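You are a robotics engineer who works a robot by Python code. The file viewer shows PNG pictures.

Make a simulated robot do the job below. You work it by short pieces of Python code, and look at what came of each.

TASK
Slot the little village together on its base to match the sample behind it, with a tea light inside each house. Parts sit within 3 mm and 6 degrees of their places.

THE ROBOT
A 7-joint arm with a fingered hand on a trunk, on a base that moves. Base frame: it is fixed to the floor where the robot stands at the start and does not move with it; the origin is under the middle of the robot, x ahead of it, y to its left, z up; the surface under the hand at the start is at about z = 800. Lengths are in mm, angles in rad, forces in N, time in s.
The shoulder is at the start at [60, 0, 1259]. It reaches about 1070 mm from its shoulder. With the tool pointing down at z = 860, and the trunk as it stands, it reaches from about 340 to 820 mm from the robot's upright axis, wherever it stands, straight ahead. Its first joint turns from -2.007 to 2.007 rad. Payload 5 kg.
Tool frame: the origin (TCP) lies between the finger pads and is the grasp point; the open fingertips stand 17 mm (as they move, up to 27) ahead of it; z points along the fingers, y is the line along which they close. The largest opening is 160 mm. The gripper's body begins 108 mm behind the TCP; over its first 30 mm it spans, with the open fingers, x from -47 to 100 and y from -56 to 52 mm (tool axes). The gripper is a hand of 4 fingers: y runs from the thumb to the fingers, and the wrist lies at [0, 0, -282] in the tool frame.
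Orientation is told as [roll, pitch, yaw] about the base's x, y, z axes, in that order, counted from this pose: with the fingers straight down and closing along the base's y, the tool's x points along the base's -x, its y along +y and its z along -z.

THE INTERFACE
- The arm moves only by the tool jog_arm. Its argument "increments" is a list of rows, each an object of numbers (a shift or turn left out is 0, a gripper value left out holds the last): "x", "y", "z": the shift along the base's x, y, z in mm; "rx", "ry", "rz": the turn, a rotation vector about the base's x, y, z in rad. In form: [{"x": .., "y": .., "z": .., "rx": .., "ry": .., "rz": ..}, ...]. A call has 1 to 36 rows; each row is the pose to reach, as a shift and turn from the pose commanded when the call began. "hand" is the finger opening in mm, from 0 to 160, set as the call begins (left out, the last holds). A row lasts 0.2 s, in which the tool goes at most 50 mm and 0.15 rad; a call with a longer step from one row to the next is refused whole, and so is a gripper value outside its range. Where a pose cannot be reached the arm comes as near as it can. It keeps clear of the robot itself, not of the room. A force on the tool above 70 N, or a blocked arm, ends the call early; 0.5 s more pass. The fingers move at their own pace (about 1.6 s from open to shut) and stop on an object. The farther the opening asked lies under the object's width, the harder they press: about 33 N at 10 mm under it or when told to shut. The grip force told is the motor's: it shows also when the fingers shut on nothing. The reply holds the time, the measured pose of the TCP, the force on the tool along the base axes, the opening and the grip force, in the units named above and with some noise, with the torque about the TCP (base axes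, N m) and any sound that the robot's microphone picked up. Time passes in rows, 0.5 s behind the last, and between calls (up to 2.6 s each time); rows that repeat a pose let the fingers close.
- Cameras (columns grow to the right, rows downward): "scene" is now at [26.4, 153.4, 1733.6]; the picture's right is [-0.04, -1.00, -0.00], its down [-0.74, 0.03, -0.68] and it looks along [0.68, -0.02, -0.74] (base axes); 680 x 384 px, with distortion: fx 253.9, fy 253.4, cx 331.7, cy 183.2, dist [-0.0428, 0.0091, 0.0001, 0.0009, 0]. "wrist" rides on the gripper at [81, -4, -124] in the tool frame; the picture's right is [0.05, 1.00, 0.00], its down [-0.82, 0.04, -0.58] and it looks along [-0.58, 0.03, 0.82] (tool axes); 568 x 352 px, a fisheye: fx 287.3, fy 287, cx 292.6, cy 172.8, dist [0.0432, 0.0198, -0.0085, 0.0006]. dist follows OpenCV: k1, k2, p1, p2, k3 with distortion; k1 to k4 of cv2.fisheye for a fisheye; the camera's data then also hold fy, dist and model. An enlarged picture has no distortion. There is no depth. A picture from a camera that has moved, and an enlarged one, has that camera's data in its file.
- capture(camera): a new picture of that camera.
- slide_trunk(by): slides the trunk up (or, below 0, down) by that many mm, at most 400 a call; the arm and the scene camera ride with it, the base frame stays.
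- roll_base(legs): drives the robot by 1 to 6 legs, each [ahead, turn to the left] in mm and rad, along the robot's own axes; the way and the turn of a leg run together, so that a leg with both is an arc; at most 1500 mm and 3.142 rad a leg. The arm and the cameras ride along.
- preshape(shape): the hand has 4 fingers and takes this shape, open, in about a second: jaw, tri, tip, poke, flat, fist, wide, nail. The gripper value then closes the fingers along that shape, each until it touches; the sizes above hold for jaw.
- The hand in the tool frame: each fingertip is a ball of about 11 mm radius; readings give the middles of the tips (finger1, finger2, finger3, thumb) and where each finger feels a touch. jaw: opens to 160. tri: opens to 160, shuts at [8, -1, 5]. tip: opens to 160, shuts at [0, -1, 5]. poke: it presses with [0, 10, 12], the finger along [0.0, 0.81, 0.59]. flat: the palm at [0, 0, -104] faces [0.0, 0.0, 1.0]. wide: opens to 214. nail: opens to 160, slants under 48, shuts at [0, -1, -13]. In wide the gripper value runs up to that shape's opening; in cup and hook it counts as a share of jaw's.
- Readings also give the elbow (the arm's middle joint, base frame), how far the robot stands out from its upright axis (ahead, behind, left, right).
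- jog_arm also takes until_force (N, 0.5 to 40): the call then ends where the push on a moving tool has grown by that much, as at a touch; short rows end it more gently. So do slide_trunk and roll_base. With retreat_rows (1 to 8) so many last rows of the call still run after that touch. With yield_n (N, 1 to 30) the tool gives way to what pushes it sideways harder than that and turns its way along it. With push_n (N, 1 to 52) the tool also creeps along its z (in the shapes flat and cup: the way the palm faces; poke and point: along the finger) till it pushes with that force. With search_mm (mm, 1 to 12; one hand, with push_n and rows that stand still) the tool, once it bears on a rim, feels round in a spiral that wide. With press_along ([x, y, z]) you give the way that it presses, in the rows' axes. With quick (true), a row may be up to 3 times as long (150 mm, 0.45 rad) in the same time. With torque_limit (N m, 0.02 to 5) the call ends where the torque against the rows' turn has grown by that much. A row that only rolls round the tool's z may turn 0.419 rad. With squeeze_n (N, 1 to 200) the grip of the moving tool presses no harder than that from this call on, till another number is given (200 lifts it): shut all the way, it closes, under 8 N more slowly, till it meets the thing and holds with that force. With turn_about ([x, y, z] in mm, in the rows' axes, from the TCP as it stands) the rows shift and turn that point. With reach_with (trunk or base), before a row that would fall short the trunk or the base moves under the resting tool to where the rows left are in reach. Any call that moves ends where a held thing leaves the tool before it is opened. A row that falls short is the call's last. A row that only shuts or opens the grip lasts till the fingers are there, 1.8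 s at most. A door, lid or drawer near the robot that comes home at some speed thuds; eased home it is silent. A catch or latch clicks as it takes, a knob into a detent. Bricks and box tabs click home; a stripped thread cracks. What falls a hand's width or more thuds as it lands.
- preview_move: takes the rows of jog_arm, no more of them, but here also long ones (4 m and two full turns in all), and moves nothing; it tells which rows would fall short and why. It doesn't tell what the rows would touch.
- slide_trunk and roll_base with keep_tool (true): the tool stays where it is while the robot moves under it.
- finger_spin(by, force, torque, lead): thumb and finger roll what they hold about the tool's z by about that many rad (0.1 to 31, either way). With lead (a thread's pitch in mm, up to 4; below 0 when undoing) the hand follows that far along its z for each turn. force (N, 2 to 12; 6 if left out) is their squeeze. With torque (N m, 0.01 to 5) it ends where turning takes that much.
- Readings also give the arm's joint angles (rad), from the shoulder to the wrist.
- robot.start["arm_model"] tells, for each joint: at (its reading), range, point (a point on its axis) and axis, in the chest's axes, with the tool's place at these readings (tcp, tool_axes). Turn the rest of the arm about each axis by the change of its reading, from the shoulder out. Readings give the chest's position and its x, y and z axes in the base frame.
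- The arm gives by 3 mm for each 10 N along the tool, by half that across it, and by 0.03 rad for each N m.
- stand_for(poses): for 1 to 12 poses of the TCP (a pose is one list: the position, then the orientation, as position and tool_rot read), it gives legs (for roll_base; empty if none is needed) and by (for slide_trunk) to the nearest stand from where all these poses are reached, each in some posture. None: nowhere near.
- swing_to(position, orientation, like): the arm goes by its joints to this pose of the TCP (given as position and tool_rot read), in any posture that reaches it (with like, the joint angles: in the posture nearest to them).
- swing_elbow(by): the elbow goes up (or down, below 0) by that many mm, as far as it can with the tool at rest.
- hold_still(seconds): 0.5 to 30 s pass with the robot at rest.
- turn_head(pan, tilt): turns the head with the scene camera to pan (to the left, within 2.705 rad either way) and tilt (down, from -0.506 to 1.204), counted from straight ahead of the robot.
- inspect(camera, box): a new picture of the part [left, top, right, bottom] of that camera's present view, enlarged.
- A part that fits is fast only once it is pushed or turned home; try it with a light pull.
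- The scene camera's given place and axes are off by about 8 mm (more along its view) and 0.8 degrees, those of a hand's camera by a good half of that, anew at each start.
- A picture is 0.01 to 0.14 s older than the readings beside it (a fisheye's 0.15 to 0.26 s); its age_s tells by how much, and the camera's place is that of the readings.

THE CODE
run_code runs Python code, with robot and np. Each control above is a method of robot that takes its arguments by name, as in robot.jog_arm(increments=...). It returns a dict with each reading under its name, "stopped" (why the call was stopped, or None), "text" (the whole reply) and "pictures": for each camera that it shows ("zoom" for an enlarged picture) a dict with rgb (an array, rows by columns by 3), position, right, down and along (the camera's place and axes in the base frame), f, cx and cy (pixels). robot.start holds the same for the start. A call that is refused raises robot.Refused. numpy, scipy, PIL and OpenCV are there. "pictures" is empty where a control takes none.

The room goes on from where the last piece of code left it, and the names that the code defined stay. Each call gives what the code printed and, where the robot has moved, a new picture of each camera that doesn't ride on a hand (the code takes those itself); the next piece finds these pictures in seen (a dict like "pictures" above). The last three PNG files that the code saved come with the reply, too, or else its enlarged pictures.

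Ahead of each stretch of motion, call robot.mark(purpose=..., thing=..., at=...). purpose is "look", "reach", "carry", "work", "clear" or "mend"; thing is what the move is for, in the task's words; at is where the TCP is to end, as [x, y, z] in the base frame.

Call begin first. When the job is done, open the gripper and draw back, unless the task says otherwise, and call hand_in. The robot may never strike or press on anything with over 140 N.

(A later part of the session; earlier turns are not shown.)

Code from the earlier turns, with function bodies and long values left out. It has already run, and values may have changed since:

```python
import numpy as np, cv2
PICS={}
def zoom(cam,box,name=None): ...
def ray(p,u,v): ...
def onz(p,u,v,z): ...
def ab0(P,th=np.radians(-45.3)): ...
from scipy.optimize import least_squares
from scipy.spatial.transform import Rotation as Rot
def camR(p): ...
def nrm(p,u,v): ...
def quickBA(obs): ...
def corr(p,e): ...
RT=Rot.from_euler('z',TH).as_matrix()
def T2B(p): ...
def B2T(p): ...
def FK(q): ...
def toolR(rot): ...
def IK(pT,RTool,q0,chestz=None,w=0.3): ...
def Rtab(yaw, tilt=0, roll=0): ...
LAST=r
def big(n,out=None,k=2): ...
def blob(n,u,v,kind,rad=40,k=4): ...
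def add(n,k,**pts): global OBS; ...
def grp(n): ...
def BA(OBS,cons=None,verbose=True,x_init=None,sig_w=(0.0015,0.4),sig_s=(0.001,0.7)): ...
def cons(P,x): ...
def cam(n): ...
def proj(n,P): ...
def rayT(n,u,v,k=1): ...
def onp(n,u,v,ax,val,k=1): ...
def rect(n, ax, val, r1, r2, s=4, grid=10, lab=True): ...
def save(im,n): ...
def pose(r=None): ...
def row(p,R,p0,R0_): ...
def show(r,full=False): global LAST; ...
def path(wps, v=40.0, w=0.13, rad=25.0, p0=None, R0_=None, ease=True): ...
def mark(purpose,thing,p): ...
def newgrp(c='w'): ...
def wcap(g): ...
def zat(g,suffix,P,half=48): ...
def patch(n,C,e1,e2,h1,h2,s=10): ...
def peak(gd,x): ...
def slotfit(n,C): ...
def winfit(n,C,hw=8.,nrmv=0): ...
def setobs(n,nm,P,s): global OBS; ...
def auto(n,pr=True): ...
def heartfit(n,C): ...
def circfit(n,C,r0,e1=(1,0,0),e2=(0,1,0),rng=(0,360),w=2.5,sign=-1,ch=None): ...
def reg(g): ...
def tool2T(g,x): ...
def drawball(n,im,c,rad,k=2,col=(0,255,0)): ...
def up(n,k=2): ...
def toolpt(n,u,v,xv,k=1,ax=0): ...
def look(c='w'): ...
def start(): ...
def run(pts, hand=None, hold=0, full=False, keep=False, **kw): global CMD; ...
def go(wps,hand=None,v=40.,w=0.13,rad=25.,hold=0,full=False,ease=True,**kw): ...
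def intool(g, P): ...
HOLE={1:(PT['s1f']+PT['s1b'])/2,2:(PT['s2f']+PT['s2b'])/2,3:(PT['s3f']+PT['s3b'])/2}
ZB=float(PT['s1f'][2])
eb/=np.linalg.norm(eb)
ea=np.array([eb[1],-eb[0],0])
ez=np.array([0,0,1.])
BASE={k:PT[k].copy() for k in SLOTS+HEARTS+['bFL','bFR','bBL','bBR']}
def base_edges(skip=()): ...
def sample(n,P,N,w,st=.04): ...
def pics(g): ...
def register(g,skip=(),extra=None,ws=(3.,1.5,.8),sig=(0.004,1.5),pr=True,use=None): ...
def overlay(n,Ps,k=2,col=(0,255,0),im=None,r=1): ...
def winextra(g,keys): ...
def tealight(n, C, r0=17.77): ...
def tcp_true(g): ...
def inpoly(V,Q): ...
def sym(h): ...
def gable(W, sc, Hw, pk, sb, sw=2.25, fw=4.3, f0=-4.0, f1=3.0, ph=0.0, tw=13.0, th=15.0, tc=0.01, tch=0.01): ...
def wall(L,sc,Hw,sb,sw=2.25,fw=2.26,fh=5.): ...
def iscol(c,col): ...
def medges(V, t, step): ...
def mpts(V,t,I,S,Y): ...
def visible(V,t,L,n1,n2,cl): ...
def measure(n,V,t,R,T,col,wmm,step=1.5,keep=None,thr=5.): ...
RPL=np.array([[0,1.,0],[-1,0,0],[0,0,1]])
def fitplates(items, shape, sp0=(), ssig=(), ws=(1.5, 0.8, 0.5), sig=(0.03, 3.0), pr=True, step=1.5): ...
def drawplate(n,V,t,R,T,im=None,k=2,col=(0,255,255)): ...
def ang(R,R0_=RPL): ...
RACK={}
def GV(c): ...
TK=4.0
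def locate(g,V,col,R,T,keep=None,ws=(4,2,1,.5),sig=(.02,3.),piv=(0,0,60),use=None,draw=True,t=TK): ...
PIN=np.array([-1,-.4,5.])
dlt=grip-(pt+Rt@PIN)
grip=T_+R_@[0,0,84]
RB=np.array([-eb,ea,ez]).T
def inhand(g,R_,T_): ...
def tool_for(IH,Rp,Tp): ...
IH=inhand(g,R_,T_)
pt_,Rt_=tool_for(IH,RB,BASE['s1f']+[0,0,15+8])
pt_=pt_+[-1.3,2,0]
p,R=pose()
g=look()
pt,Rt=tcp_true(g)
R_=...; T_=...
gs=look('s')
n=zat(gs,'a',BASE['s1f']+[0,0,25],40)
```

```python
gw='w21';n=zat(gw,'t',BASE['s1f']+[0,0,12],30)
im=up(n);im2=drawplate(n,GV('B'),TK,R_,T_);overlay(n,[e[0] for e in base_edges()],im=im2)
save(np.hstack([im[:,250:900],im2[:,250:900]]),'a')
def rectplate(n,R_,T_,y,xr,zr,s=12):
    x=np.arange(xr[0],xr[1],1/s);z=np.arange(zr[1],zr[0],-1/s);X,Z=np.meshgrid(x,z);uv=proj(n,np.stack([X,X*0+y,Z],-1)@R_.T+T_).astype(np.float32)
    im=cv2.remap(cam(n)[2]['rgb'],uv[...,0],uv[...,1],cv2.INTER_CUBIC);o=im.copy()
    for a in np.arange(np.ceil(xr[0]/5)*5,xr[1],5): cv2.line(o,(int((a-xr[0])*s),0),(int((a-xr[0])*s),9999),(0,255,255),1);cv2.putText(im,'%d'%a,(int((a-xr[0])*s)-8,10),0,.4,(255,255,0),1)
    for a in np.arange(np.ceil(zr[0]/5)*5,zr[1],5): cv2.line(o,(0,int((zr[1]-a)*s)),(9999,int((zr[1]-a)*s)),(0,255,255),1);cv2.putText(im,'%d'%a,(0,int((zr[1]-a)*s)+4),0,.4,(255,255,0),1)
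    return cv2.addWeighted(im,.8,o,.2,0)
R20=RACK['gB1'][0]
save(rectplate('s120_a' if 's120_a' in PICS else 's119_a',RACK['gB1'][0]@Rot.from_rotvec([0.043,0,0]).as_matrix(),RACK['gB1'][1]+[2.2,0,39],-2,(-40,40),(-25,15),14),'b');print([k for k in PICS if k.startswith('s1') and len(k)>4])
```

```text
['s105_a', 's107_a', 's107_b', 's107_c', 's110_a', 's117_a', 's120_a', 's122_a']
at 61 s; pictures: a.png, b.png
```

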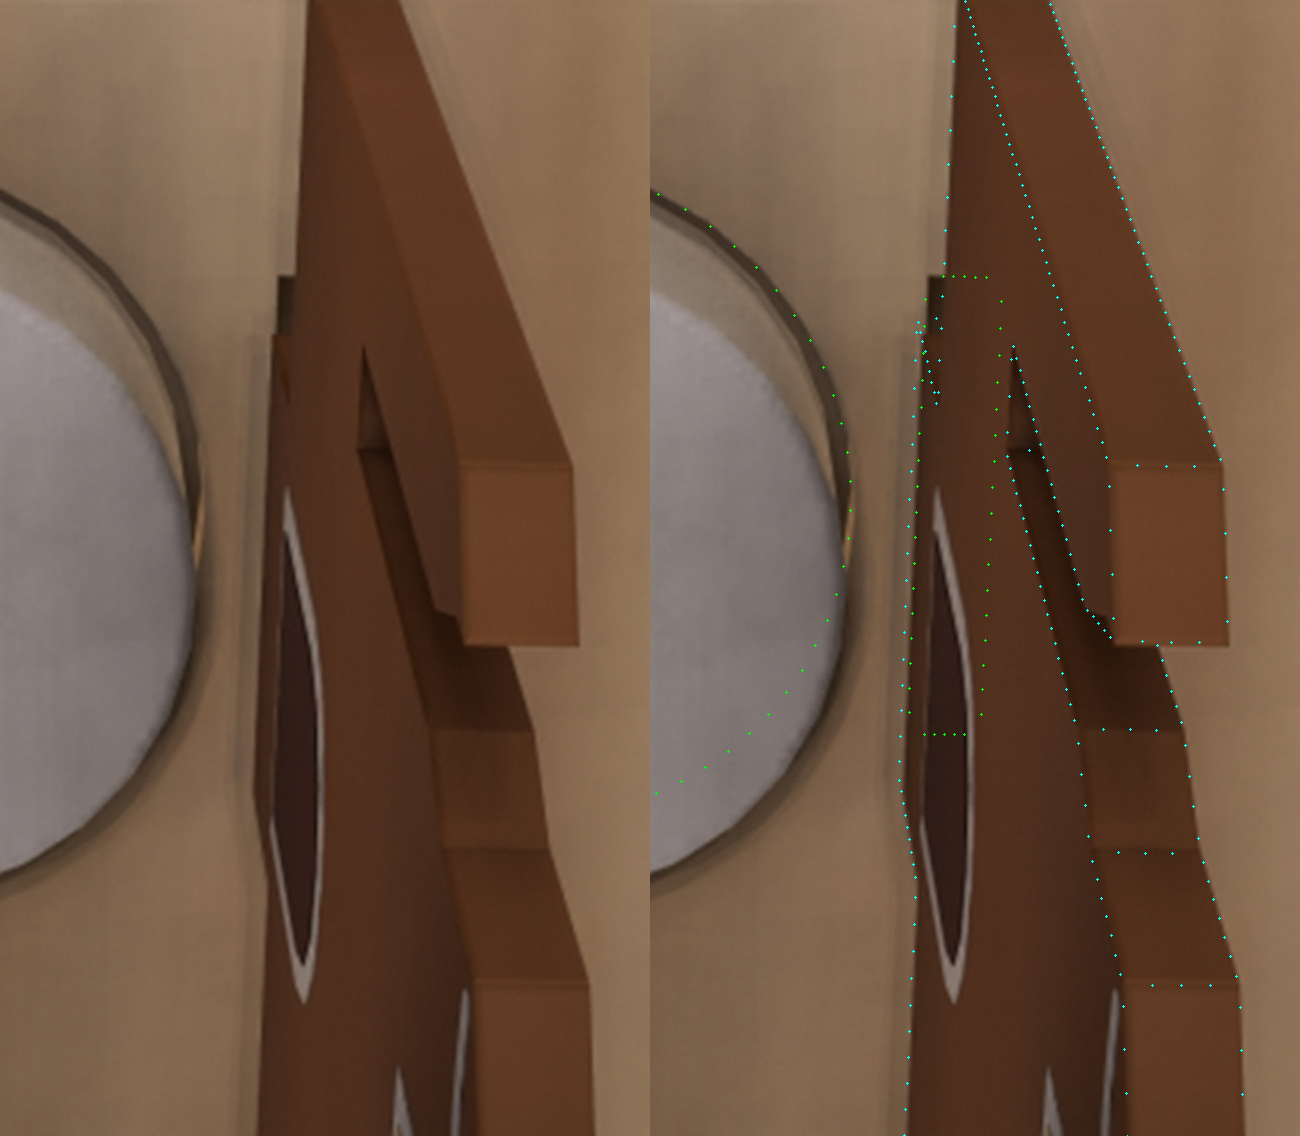

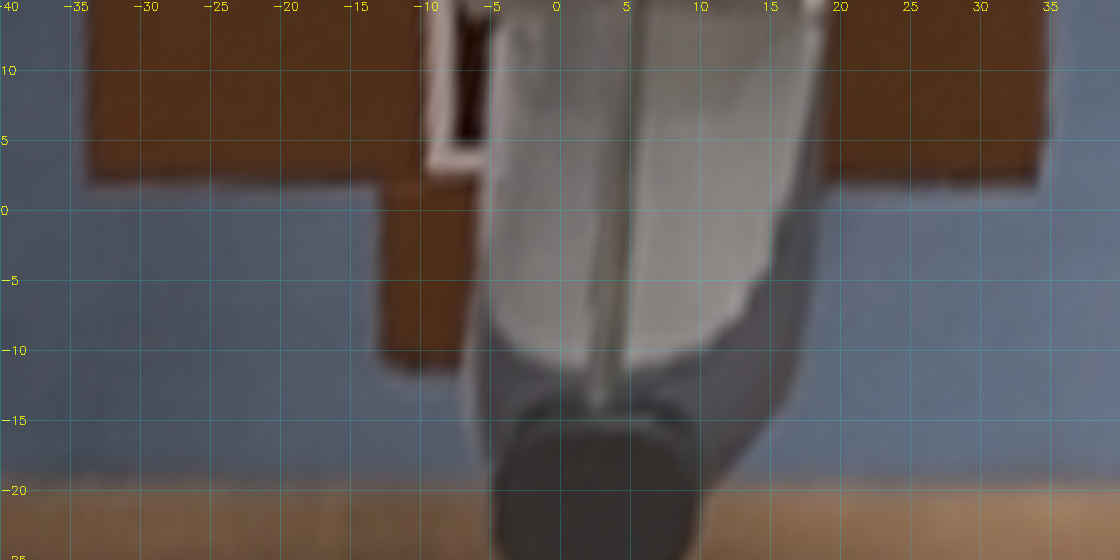

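```python
TAB=dict(tw=13.,th=14.,tc=1.2,tch=1.2)
def servo(g,R_,T_,Rp,Tp,rot=1.):
    # pose (in reading terms) that puts the held plate, now at R_,T_, at Rp,Tp
    pt,Rt=tcp_true(g);dR=Rot.from_rotvec(rot*Rot.from_matrix(Rp@R_.T).as_rotvec()).as_matrix();pn=Tp+dR@(pt-T_)
    p,R=start();return p+(pn-pt),dR@R
def heldlook(V,col,IH,tgt,off=(0,-14,-45),half=95,far=None,skip=(),wins=('wB1',),keep=None,piv=(0,0,84),ws=(2,1,.5),sig=(.01,1)):
    g=look();n=zat(g,'a',pose()[0]+off,half);zat(g,'b',tgt,48)
    if far is not None: zat(g,'c',far,70)
    register(g,skip=skip,extra=winextra(g,wins));pt,Rt=tcp_true(g)
    R_,T_=locate(g,V,col,Rt@IH[0],pt+Rt@IH[1],keep=keep,sig=sig,piv=piv,ws=ws,use=[g+'_a',g+'_b']);return g,R_,T_
S_=BASE['s1f']
q=servo('w21',R_,T_,RB,S_+[0,0,14+1.5]);print(q[0]-pose()[0])
p,R=pose()
r=go([((q[0]*[1,1,0]+[0,0,p[2]-2.5]),q[1]),q],v=3,ease=False,hold=3,keep=True)
g,R_,T_=heldlook(GV('B'),'B',IH,S_+[0,-10,0],far=HOLE[2],keep=lambda L,P:P[:,2]>ZB+.5)
print(T_+R_@[0,0,-14]-S_,ang(R_,RB),inhand(g,R_,T_)[1])
```

```text
[-0.47 -0.11 -7.15]
t 61.9 p [316.34 741.22 924.7 ] yaw 89.8 zax [-4.52  0.59] F [-0.29  0.85 -0.1 ] w 0.6 gf 17.6 stop None
   ['mean force: [-0.03, 0.28, 0.28]', 'touch: [-, [-0.4, 3.0, 4.8], -, [0.9, -0.7, 4.2]]', "joints allow a turn about the tool's z of: [5.934, -0.698]"]
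w23 n 164 inl 163 hearts 3 rot [-0.17 -0.01 -0.07] tr [ 1.48  0.17 -0.24] sd [0.16 0.15 0.06] [0.67 0.66 0.24]
n 521 inl 430 shape [] sd (array([0.01, 0.03, 0.02]), array([0.05, 0.02, 0.09]))
[ 0.37 -0.99  1.63] [-0.22 -0.33 -0.18] [-1.12 -5.82 87.78]
at 62 s; pictures: scene, a.png
```

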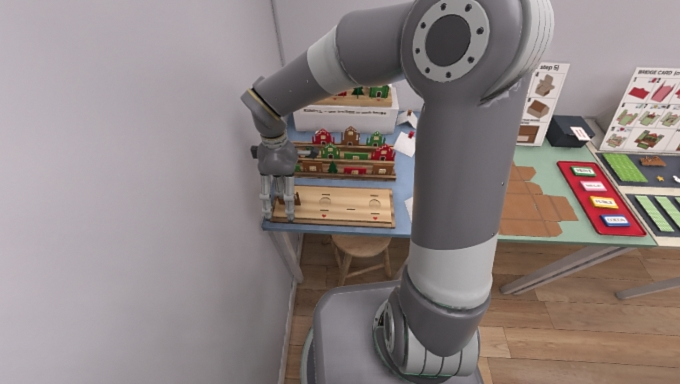

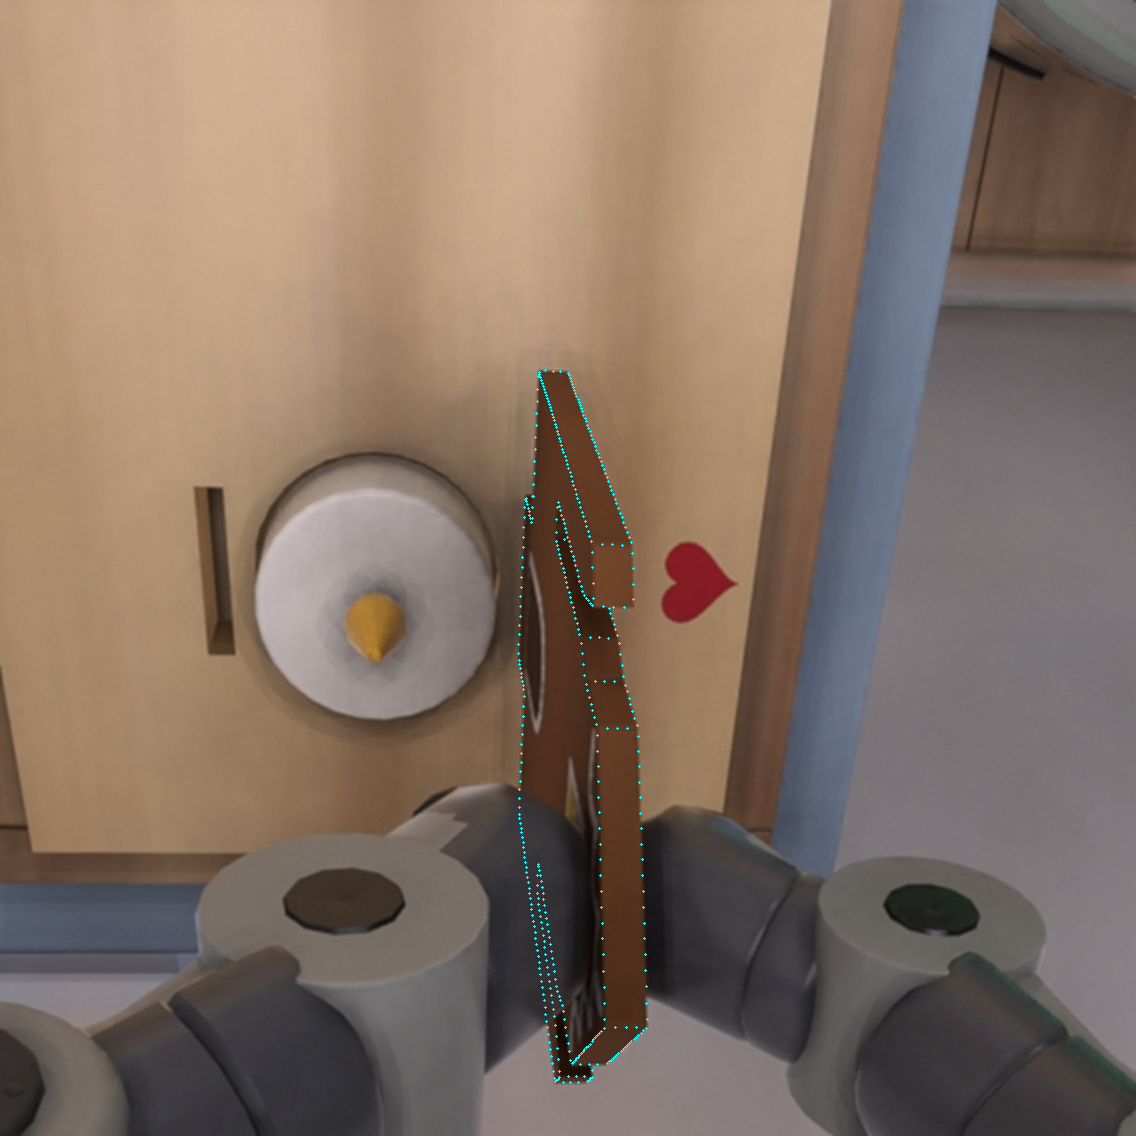

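```python
p,R=start();e=T_+R_@[0,0,-14]-S_;q=p-e*[1,1,0]
mark('work','brown gable into its slot',q-[0,0,16])
r=run([(q,R),(q-[0,0,.7],R),(q-[0,0,1.6],R),(q-[0,0,2.8],R),(q-[0,0,4.5],R)]+[(q-[0,0,z],R) for z in(7,10,13,15,16.5,18,19)],until_force=5,keep=True,full=True)
g,R_,T_=heldlook(GV('B'),'B',IH,S_+[0,-10,0],far=HOLE[2],keep=lambda L,P:P[:,2]>ZB+.5)
print(T_-S_,ang(R_,RB),inhand(g,R_,T_)[1])
```

```text
t 65.0 p [316.32 743.48 907.5 ] yaw 89.8 zax [-4.52  0.59] F [-0.15  0.85  1.4 ] w 1.1 gf 17.4 stop stopped in row 12: the force on the tool changed by as much as was asked; the commanded pose now lies on the row's line, as far along as the tool got
   ['touch: [-, [-0.2, 3.4, 4.3], -, [-0.1, -1.2, 3.8]]', "joints allow a turn about the tool's z of: [6.283, -0.873]", "stopped in row 12: the force on the tool changed by as much as was asked; the commanded pose now lies on the row's line, as far along as the tool got"]
   tips [[30.7, 93.8, 3.9], [-0.3, 10.3, 6.3], [-30.2, 93.7, 3.6], [-0.3, -10.1, 3.1]] q [0.131, 0.461, 0.78, 1.972, -0.614, 1.065, -2.449] elbow [ 154.56  472.02 1413.2 ] chestz 1079.8
w24 n 148 inl 147 hearts 0 rot [-0.24 -0.17 -0.03] tr [ 1.73 -1.23 -0.67] sd [0.16 0.17 0.12] [0.7  0.68 0.42]
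n 439 inl 370 shape [] sd (array([0.03, 0.07, 0.04]), array([0.05, 0.02, 0.09]))
[ 0.09  0.57 -1.05] [-0.4  -0.5  -0.31] [-0.92 -5.81 87.67]
at 65 s; pictures: scene, a.png
```

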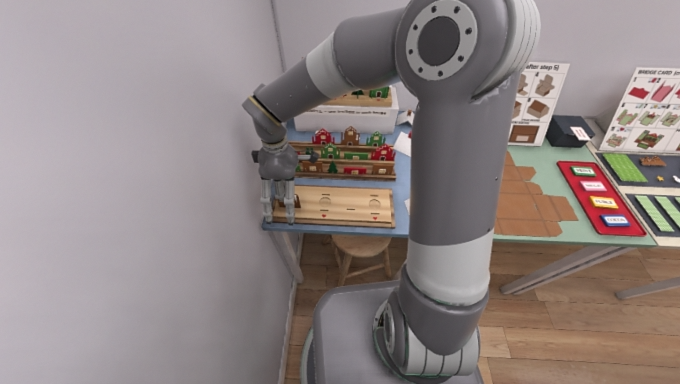

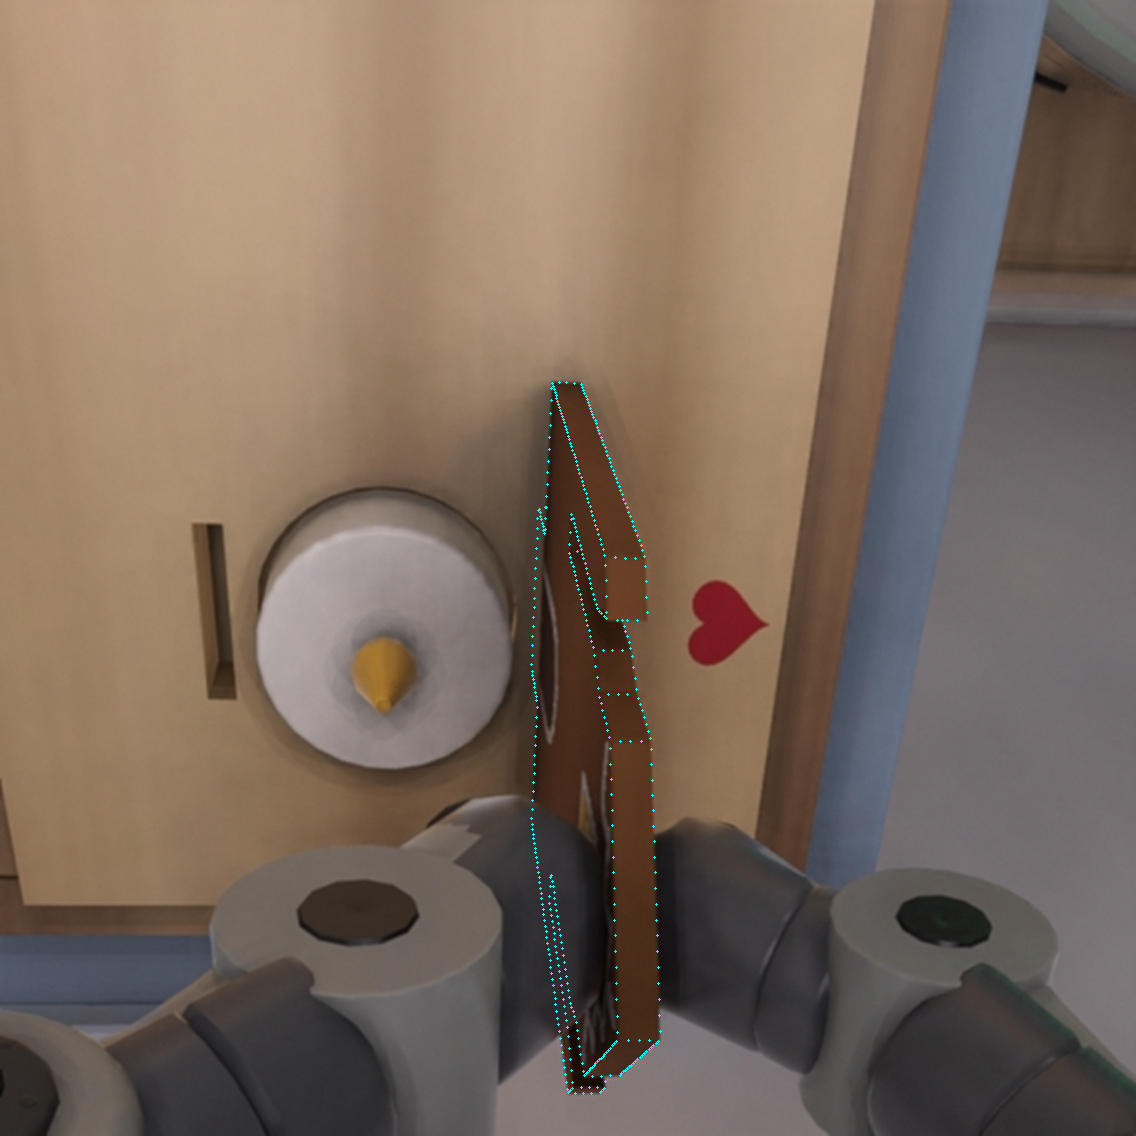

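```python
PIN=np.array([-1,1.0,4.5]);ROLL=-4.4
def preview(pts):
    p0,Rc=start();k=max(1,len(pts)//12);sel=pts[k-1::k]+[pts[-1]]
    t=robot.preview_move(increments=[row(p,R,p0,Rc) for p,R in sel][:36])['text'].split('\n')
    ok=t[0].startswith('every row');
    if not ok: print(t)
    return ok
def release(thing,hand=24,n=3,up_=35):
    p,R=start();mark('clear',thing,p+[0,0,up_])
    return [(p,R)]*n
def reach(pre,wps,thing,at,hand=24,v=40,hold=3,rad=15):
    p,R=start();pts=path(wps,v,.13,rad,p,R)
    if not preview(pts): return None
    if pre: run(pre,hand=hand,keep=True)
    mark('reach',thing,at);return run(pts,hand=hand,hold=hold,full=True)
Rg=Rtab(90,0,ROLL);T2=RACK['gB2'][1];gp=T2+[0,0,87];tp=gp-Rg@PIN
p,R=start()
r=reach(release('brown gable'),[(p+[0,0,45],R),([380,715,965],Rg),([575,565,962],Rg),(tp+[0,0,33],Rg)],'second brown gable',tp)
def racklook(key,V,col,gz,keep=lambda L,P:P[:,2]>826,gx=0.):
    R_,T_=RACK[key];g=look();n=zat(g,'a',T_+[0,0,gz*.8],85)
    R_,T_=locate(g,V,col,R_,T_,keep=keep,sig=(.006,3),piv=(0,0,gz));pt,Rt=tcp_true(g);grip=T_+R_@[gx,0,gz];dl=grip-(pt+Rt@PIN);print(g,'rack shift',T_-RACK[key][1],ang(R_),'move',dl);return g,R_,T_,dl
g,R_,T_,dl=racklook('gB2',GV('B'),'B',87)
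gs=look('s');n=zat(gs,'a',BASE['s1f']+[0,0,40],57);zat(gs,'b',HOLE[3],57);register(gs,skip=('s1f',1))
q=locate(gs,GV('B'),'B',RB,BASE['s1f'],keep=lambda L,P:P[:,2]>ZB-.2,draw=False,ws=(2,1,.5),sig=(.005,.005,.005,1,.15,1),piv=(0,0,0));print('gable1',q[1]-BASE['s1f'],ang(q[0],RB));save(drawplate(n,GV('B'),TK,*q),'b')
```

```text
t 66.9 p [316.25 743.41 907.2 ] yaw 89.8 zax [-4.52  0.59] F [-0.08  1.2  -0.7 ] w 25.5 gf 0.1 stop None
   ['mean force: [-0.08, 0.02, 0.47]', "joints allow a turn about the tool's z of: [6.283, -0.873]"]
t 69.7 p [587.98 559.38 955.2 ] yaw 90.0 zax [-4.06  0.35] F [-1.14  0.56  0.9 ] w 25.6 gf 0.0 stop None
   ['out of reach, approached as far as the arm can: row 11 (row 11: joint 7 at its end (1 is at the shoulder); short by 15.0 mm and 0.0 rad)', "joints allow a turn about the tool's z of: [6.109, 0.0]"]
   tips [[31.0, 124.6, -15.1], [0.1, 22.9, 6.1], [-29.9, 123.7, -15.1], [0.0, -25.2, 4.0]] q [0.614, 1.115, 1.344, 1.264, -1.625, 1.897, -3.009] elbow [ 293.44  318.72 1239.4 ] chestz 1078.4
n 261 inl 220 shape [] sd (array([0.03, 0.11, 0.03]), array([0.09, 0.02, 0.22]))
w25 rack shift [-1.24  2.89  0.88] [-0.3  -0.44 -0.24] move [  6.94  -0.73 -45.15]
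s126 n 521 inl 520 hearts 4 rot [-0.01 -0.08  0.01] tr [ 0.14 -0.29 -1.16] sd [0.06 0.07 0.02] [0.94 0.87 0.23]
n 326 inl 321 shape [] sd (array([0.05, 0.05, 0.07]), array([0.07, 0.13, 0.24]))
gable1 [ 0.18  0.24 -0.25] [-0.02 -0.14 -0.11]
at 70 s; pictures: scene, a.png, b.png
```

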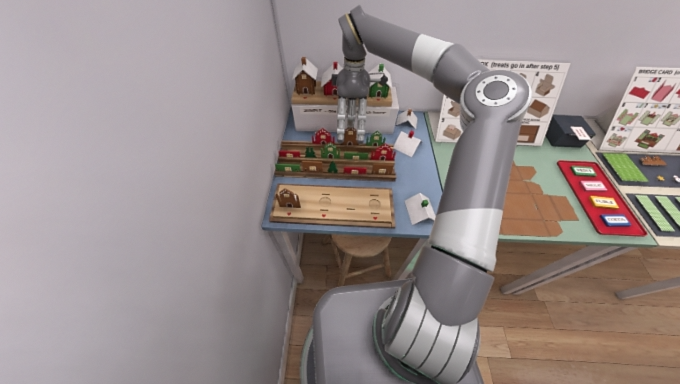

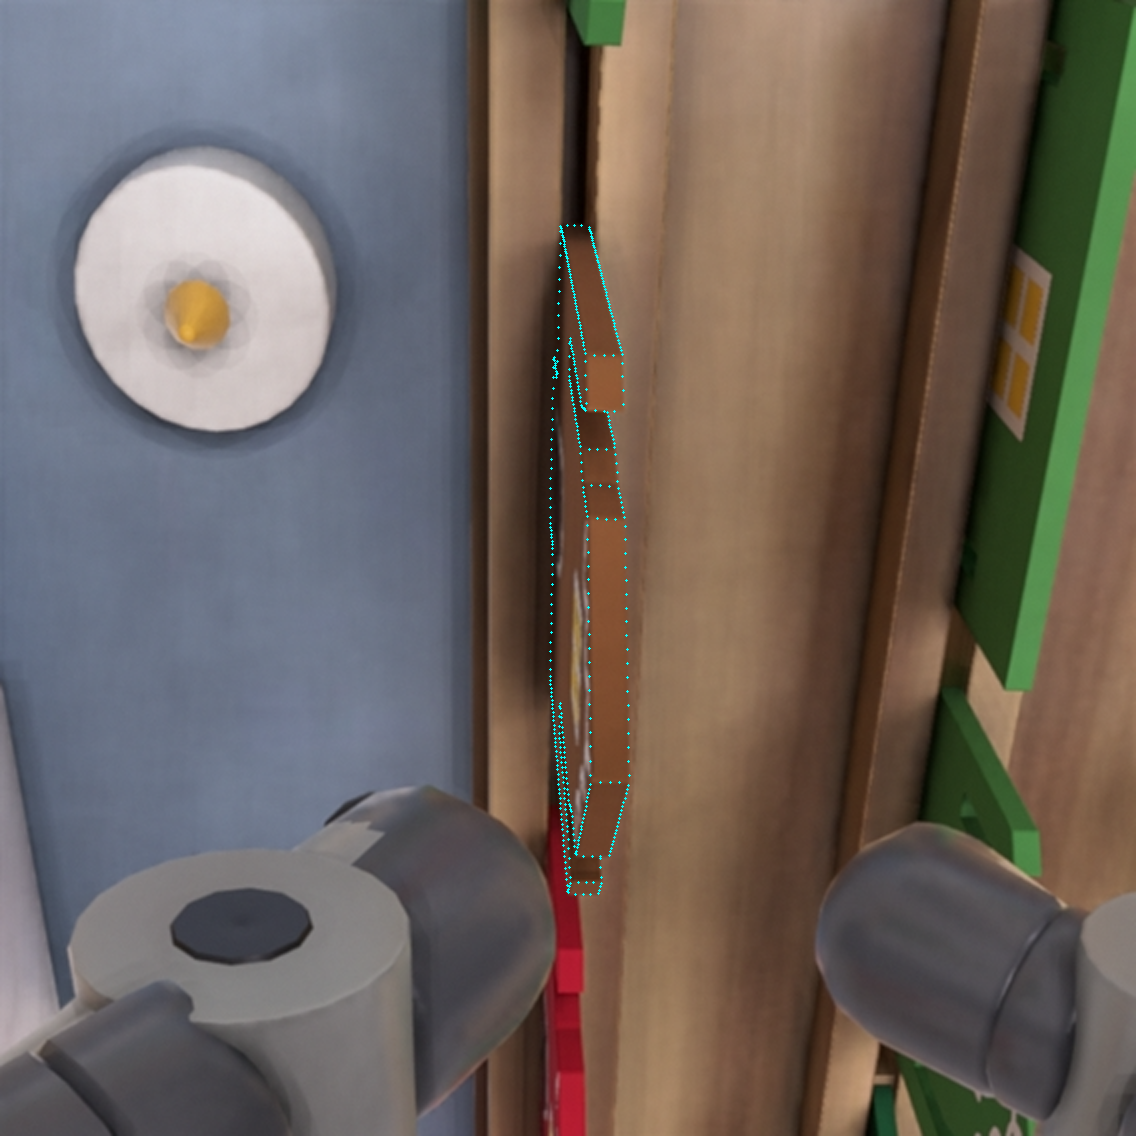

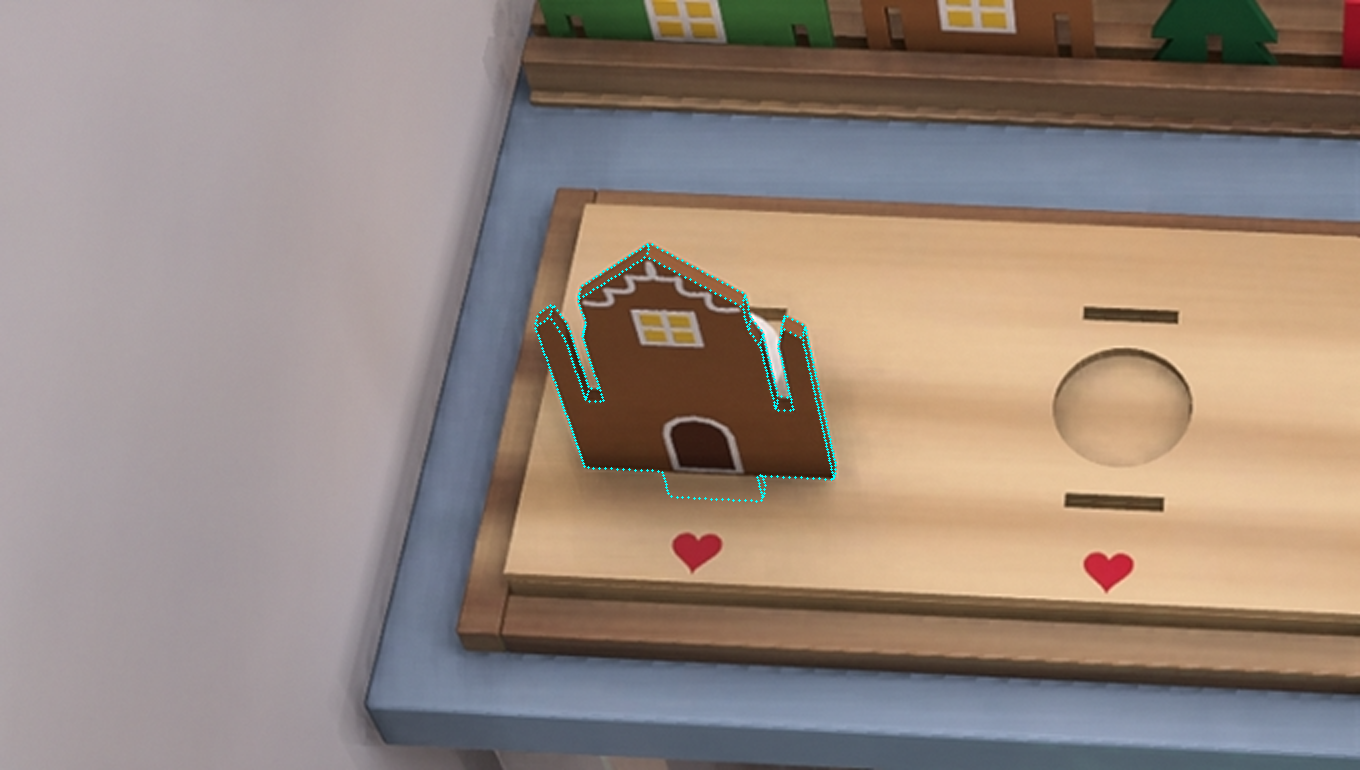

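```python
CMD=None
t=robot.preview_move(increments=[dict(x=0,y=0,z=0)]);print(t['text']);p,R=pose();print([T2B(p+R@np.array(x)).round() for x in LAST['fingertips']])
for tl in (0,-3):
    Rg=Rtab(90,tl,ROLL);print(tl,robot.preview_move(increments=[row(p+dl*k,Rg,p,R) for k in(.3,.6,1)])['text'].split('\n')[:-1])
def IKq7(pT,RTool,cz=None,q0=None,base=None):
    # smallest elbow swing that keeps joint 7 inside
    best=[]
    C=np.array(LAST['chest axes']).T;c=np.array(LAST['chest position'],float)
    if cz:c[2]=cz
    if base is not None: c=c+T2B([base[0],base[1],0])
    pp=C.T@(T2B(pT)-c);Rr=C.T@RT@RTool;q=np.array([0,.7,0,1.6,0,1.,-2.5]) if q0 is None else np.array(q0,float)
    for q3 in (0,.4,.8,1.2,1.6):
        def f(q):
            t,R,_=FK(q);return np.r_[(t-pp),200*Rot.from_matrix(R@Rr.T).as_rotvec(),100*(q[2]-q3)]
        s=least_squares(f,q);q=s.x;best.append(round(q[6],2) if s.cost<.5 else None)
    return best
for nm,P in (('gB2',[595,556,909]),('gB2up',[595,556,975]),('gR1',[596,656,892]),('gG1',[596,462,888]),('gR2',[531,438,892]),('gG2',[531,626,888]),('s3b',[375,472,891]),('s3b up',[375,472,960]),('s2b',[371,632,895])):
    for tl in (0,-3,-15):
        print(nm,tl,IKq7(P,Rtab(90,tl,ROLL)),IKq7(P,Rtab(90,tl,ROLL),cz=1230))
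```

```text
every row is in reach
fingertips at the last pose, as now bent (base frame): [[703.0, 40.0, 976.0], [794.0, -10.0, 948.0], [746.0, 82.0, 977.0], [828.0, -44.0, 947.0]]
[array([703.,  39., 979.]), array([795., -11., 951.]), array([747.,  81., 979.]), array([829., -45., 949.])]
0 ['every row is in reach']
-3 ['every row is in reach']
gB2 0 [np.float64(-3.37), np.float64(-3.2), np.float64(-3.06), np.float64(-2.98), np.float64(-3.05)] [np.float64(-3.27), np.float64(-3.04), np.float64(-2.88), np.float64(-2.83), np.float64(-2.97)]
gB2 -3 [np.float64(-3.33), np.float64(-3.17), np.float64(-3.04), np.float64(-2.98), np.float64(-3.07)] [np.float64(-3.21), np.float64(-3.0), np.float64(-2.85), np.float64(-2.82), np.float64(-2.98)]
gB2 -15 [np.float64(-3.21), np.float64(-3.08), np.float64(-3.0), np.float64(-3.01), np.float64(-3.23)] [np.float64(-3.04), np.float64(-2.88), np.float64(-2.8), np.float64(-2.84), np.float64(-3.08)]
gB2up 0 [np.float64(-3.43), np.float64(-3.28), np.float64(-3.15), np.float64(-3.08), np.float64(-3.13)] [np.float64(-3.3), np.float64(-3.1), np.float64(-2.95), np.float64(-2.88), np.float64(-2.99)]
gB2up -3 [np.float64(-3.4), np.float64(-3.26), np.float64(-3.14), np.float64(-3.08), np.float64(-3.16)] [np.float64(-3.26), np.float64(-3.06), np.float64(-2.92), np.float64(-2.88), np.float64(-3.01)]
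gB2up -15 [np.float64(-3.31), np.float64(-3.2), np.float64(-3.13), np.float64(-3.14), np.float64(-3.36)] [np.float64(-3.11), np.float64(-2.96), np.float64(-2.88), np.float64(-2.9), np.float64(-3.13)]
gR1 0 [np.float64(-3.24), np.float64(-3.08), np.float64(-2.94), np.float64(-2.89), np.float64(-2.96)] [np.float64(-3.15), np.float64(-2.94), np.float64(-2.79), np.float64(-2.76), np.float64(-2.88)]
gR1 -3 [np.float64(-3.21), np.float64(-3.06), np.float64(-2.94), np.float64(-2.9), np.float64(-3.0)] [np.float64(-3.11), np.float64(-2.91), np.float64(-2.78), np.float64(-2.76), np.float64(-2.9)]
gR1 -15 [np.float64(-3.15), np.float64(-3.04), np.float64(-2.97), np.float64(-3.0), np.float64(-3.2)] [np.float64(-3.0), np.float64(-2.86), np.float64(-2.79), np.float64(-2.83), np.float64(-3.02)]
gG1 0 [np.float64(-3.48), np.float64(-3.3), np.float64(-3.15), np.float64(-3.07), np.float64(-3.15)] [np.float64(-3.38), np.float64(-3.14), np.float64(-2.97), np.float64(-2.94), np.float64(-3.1)]
gG1 -3 [np.float64(-3.43), np.float64(-3.26), np.float64(-3.12), np.float64(-3.06), np.float64(-3.16)] [np.float64(-3.32), np.float64(-3.09), np.float64(-2.93), np.float64(-2.92), np.float64(-3.1)]
gG1 -15 [np.float64(-3.26), np.float64(-3.12), np.float64(-3.03), np.float64(-3.04), np.float64(-3.26)] [np.float64(-3.09), np.float64(-2.92), np.float64(-2.84), np.float64(-2.89), np.float64(-3.17)]
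gR2 0 [np.float64(-3.46), np.float64(-3.28), np.float64(-3.1), np.float64(-2.97), np.float64(-3.02)] [np.float64(-3.37), np.float64(-3.07), np.float64(-2.86), np.float64(-2.81), np.float64(-3.03)]
gR2 -3 [np.float64(-3.4), np.float64(-3.22), np.float64(-3.06), np.float64(-2.95), np.float64(-3.03)] [np.float64(-3.28), np.float64(-3.0), np.float64(-2.81), np.float64(-2.79), np.float64(-3.03)]
gR2 -15 [np.float64(-3.19), np.float64(-3.04), np.float64(-2.93), np.float64(-2.89), np.float64(-3.11)] [np.float64(-3.0), np.float64(-2.79), np.float64(-2.68), np.float64(-2.75), np.float64(-3.12)]
gG2 0 [np.float64(-3.19), np.float64(-3.0), np.float64(-2.83), np.float64(-2.71), np.float64(-2.77)] [np.float64(-3.1), np.float64(-2.82), np.float64(-2.62), np.float64(-2.57), np.float64(-2.75)]
gG2 -3 [np.float64(-3.14), np.float64(-2.96), np.float64(-2.8), np.float64(-2.71), np.float64(-2.8)] [np.float64(-3.04), np.float64(-2.78), np.float64(-2.6), np.float64(-2.57), np.float64(-2.77)]
gG2 -15 [np.float64(-3.02), np.float64(-2.87), np.float64(-2.77), np.float64(-2.75), np.float64(-2.97)] [np.float64(-2.86), np.float64(-2.67), np.float64(-2.57), np.float64(-2.61), np.float64(-2.9)]
s3b 0 [np.float64(-3.31), np.float64(-3.17), np.float64(-3.0), np.float64(-2.77), np.float64(-2.61)] [np.float64(-3.21), np.float64(-2.77), np.float64(-2.47), np.float64(-2.4), np.float64(-2.86)]
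s3b -3 [np.float64(-3.23), np.float64(-3.09), np.float64(-2.93), np.float64(-2.72), np.float64(-2.6)] [np.float64(-3.07), np.float64(-2.67), np.float64(-2.41), np.float64(-2.37), np.float64(-2.88)]
s3b -15 [np.float64(-2.95), np.float64(-2.83), np.float64(-2.7), np.float64(-2.56), np.float64(-2.61)] [np.float64(-2.65), np.float64(-2.39), np.float64(-2.26), np.float64(-2.33), np.float64(-3.17)]
s3b up 0 [np.float64(-3.38), np.float64(-3.3), np.float64(-3.2), np.float64(-3.03), np.float64(-2.74)] [np.float64(-3.25), np.float64(-2.98), np.float64(-2.72), np.float64(-2.5), np.float64(-2.65)]
s3b up -3 [np.float64(-3.31), np.float64(-3.23), np.float64(-3.14), np.float64(-2.97), np.float64(-2.71)] [np.float64(-3.14), np.float64(-2.89), np.float64(-2.65), np.float64(-2.47), np.float64(-2.65)]
s3b up -15 [np.float64(-3.07), np.float64(-3.0), np.float64(-2.91), np.float64(-2.77), np.float64(-2.67)] [np.float64(-2.79), np.float64(-2.6), np.float64(-2.44), np.float64(-2.38), np.float64(-2.77)]
s2b 0 [np.float64(-3.01), np.float64(-2.85), np.float64(-2.66), np.float64(-2.43), np.float64(-2.32)] [np.float64(-2.93), np.float64(-2.53), np.float64(-2.22), np.float64(-2.13), np.float64(-2.47)]
s2b -3 [np.float64(-2.95), np.float64(-2.79), np.float64(-2.61), np.float64(-2.41), np.float64(-2.33)] [np.float64(-2.83), np.float64(-2.46), np.float64(-2.2), np.float64(-2.12), np.float64(-2.49)]
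s2b -15 [np.float64(-2.77), np.float64(-2.63), np.float64(-2.49), np.float64(-2.36), np.float64(-2.44)] [np.float64(-2.57), np.float64(-2.31), np.float64(-2.15), np.float64(-2.16), np.float64(-2.66)]
at 70 s; pictures: scene
```

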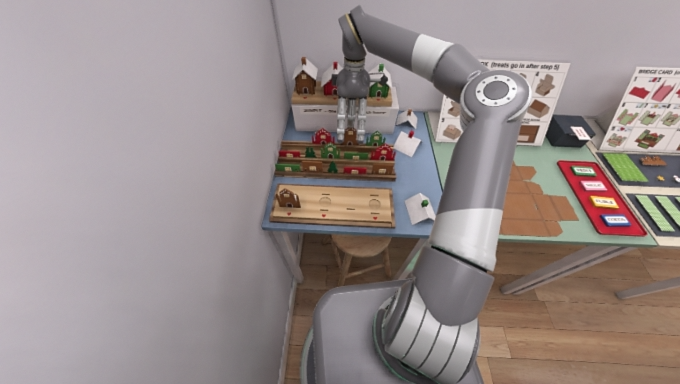

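```python
mark('reach','second brown gable',tp)
r=robot.slide_trunk(by=180,keep_tool=True);show(r,True)
Rg=Rtab(90,0,ROLL)
r=go([(tp+[0,1.5,31],Rg)],v=10,rad=4,hold=3,full=True)
g,R_,T_,dl=racklook('gB2',GV('B'),'B',87)
```

```text
t 73.0 p [589.97 558.55 953.5 ] yaw 90.0 zax [-4.06  0.23] F [-0.28 -0.    1.2 ] w 25.6 gf 0.1 stop None
   tips [[31.0, 124.6, -15.1], [0.1, 22.9, 6.1], [-29.9, 123.7, -15.1], [0.0, -25.2, 4.0]] q [0.62, 1.375, 1.265, 1.349, -1.74, 1.637, -2.817] elbow [ 319.6  302.4 1320.2] chestz 1258.2
t 74.2 p [594.79 556.61 940.7 ] yaw 89.8 zax [-4.58  0.25] F [0.92 0.08 0.7 ] w 25.6 gf 0.1 stop None
   ['mean force: [-0.06, -0.04, -0.02]', "joints allow a turn about the tool's z of: [6.283, -0.175]"]
   tips [[31.0, 124.6, -15.1], [0.1, 22.9, 6.1], [-29.9, 123.7, -15.1], [0.0, -25.2, 4.0]] q [0.6, 1.395, 1.246, 1.306, -1.735, 1.63, -2.84] elbow [ 323.79  308.38 1312.  ] chestz 1258.2
n 290 inl 229 shape [] sd (array([0.03, 0.09, 0.03]), array([0.08, 0.03, 0.17]))
w27 rack shift [-1.58  1.64 -0.28] [-0.11 -0.1  -0.35] move [  0.6    0.01 -31.43]
at 74 s; pictures: scene, a.png
```

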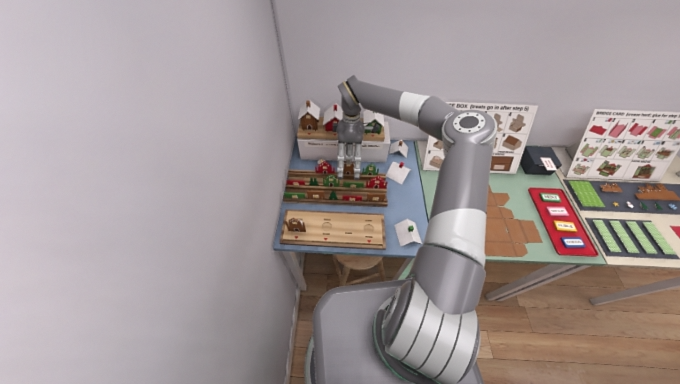

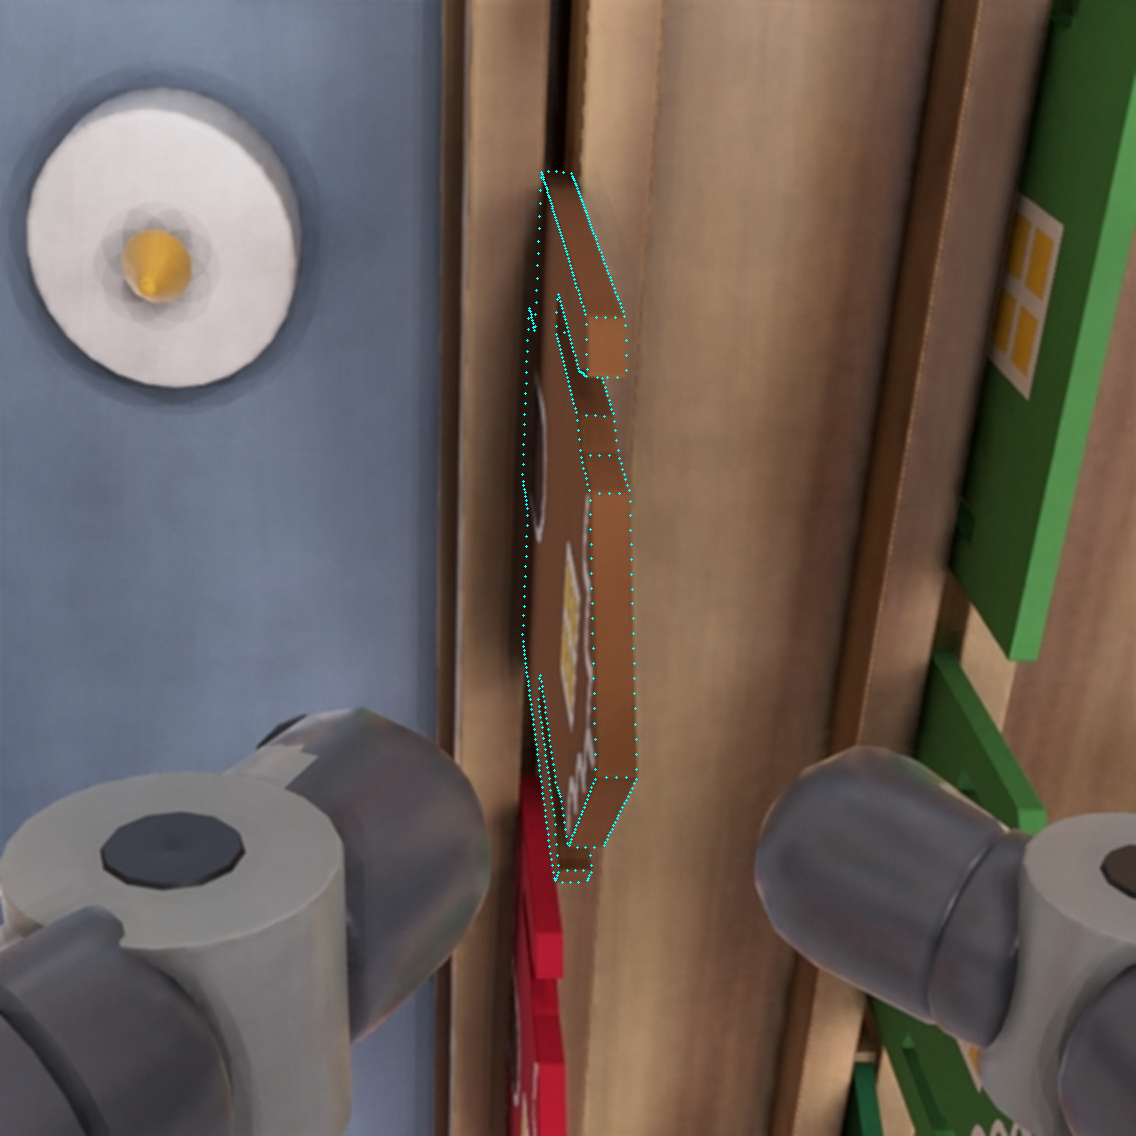

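```python
RIH=Rot.from_rotvec(np.radians([4.4,0.4,0.1])).as_matrix()@(Rtab(90).T@RPL)
def pinch(dl,sq=18):
    p,R=start();r=go([(p+dl*[1,1,.3],R),(p+dl,R)],v=5,rad=2,until_force=6,keep=True)
    if r['stopped']: return False
    p,R=start();r=run([(p,R)]*2,hand=0,squeeze_n=sq,keep=True);print([l for l in r['text'].split('\n') if l.startswith('touch')]);return r['grasp_force']>8 and 'touch' in r['text']
def carry(wps,thing,at,v=35,rad=12,hold=3,w=.13):
    p,R=start();pts=path(wps,v,w,rad,p,R)
    if not preview(pts): return None
    mark('carry',thing,at);return run(pts,hold=hold,full=True,keep=True)
ok=pinch(dl)
if ok:
    IH=(RIH,PIN-RIH@[0,0,87]);S_=BASE['s1b']
    pt_,Rt_=tool_for(IH,RB,S_+[0,0,14+7]);pt_=pt_+[-.7,1,0];p,R=start()
    r=carry([(p+[0,0,35],R),(p+[-8,0,66],R),([500,558,1000],Rt_),([400,690,990],Rt_),([pt_[0]+4,pt_[1],970],Rt_),(pt_+[0,0,15],Rt_),(pt_,Rt_)],'second brown gable',pt_-[0,0,21])
    g,R_,T_=heldlook(GV('B'),'B',IH,S_+[0,-10,0],far=HOLE[2],skip=('s1f',),keep=lambda L,P:P[:,2]>ZB+.5,piv=(0,0,87),ws=(3,2,1,.5),sig=(.02,2))
    IH=inhand(g,R_,T_);print(T_+R_@[0,0,-14]-S_,ang(R_,RB),IH[1])
```

```text
t 76.3 p [596.56 556.7  909.1 ] yaw 89.8 zax [-4.58  0.25] F [0.35 0.36 0.6 ] w 25.6 gf 0.0 stop None
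   ["joints allow a turn about the tool's z of: [6.109, -0.175]"]
t 78.6 p [596.56 556.7  908.7 ] yaw 89.8 zax [-4.58  0.25] F [-0.35 -0.36 -0.4 ] w 1.8 gf 18.3 stop None
   ['mean force: [0.1, -0.15, 0.15]', 'touch: [-, [-0.3, 1.8, 5.5], -, [-0.1, -2.7, 4.0]]', "joints allow a turn about the tool's z of: [6.109, -0.175]"]
['touch: [-, [-0.3, 1.8, 5.5], -, [-0.1, -2.7, 4.0]]']
t 82.0 p [369.28 744.02 931.4 ] yaw 89.8 zax [-4.58  0.25] F [ 0.14  0.43 -0.7 ] w 1.8 gf 18.4 stop None
   ['mean force: [0.14, 0.11, -0.52]', 'touch: [-, [0.2, 0.8, 4.5], -, [0.7, -1.7, 4.8]]', "joints allow a turn about the tool's z of: [5.061, -0.873]"]
   tips [[29.4, 93.9, 5.0], [0.8, 9.0, 5.9], [-30.3, 95.2, 3.9], [0.4, -12.3, 3.4]] q [0.445, 1.414, 1.337, 1.854, -1.855, 1.553, -2.08] elbow [ 341.97  364.97 1313.1 ] chestz 1262.4
w28 n 32 inl 31 hearts 0 rot [-0.08 -0.08 -0.  ] tr [ 0.84 -0.97  0.76] sd [0.19 0.18 0.14] [0.83 0.77 0.57]
n 503 inl 430 shape [] sd (array([0.01, 0.04, 0.02]), array([0.07, 0.02, 0.11]))
[5.09 2.46 6.39] [ 0.02 -0.39 -0.02] [-1.1  -7.93 89.74]
at 82 s; pictures: scene, a.png
```

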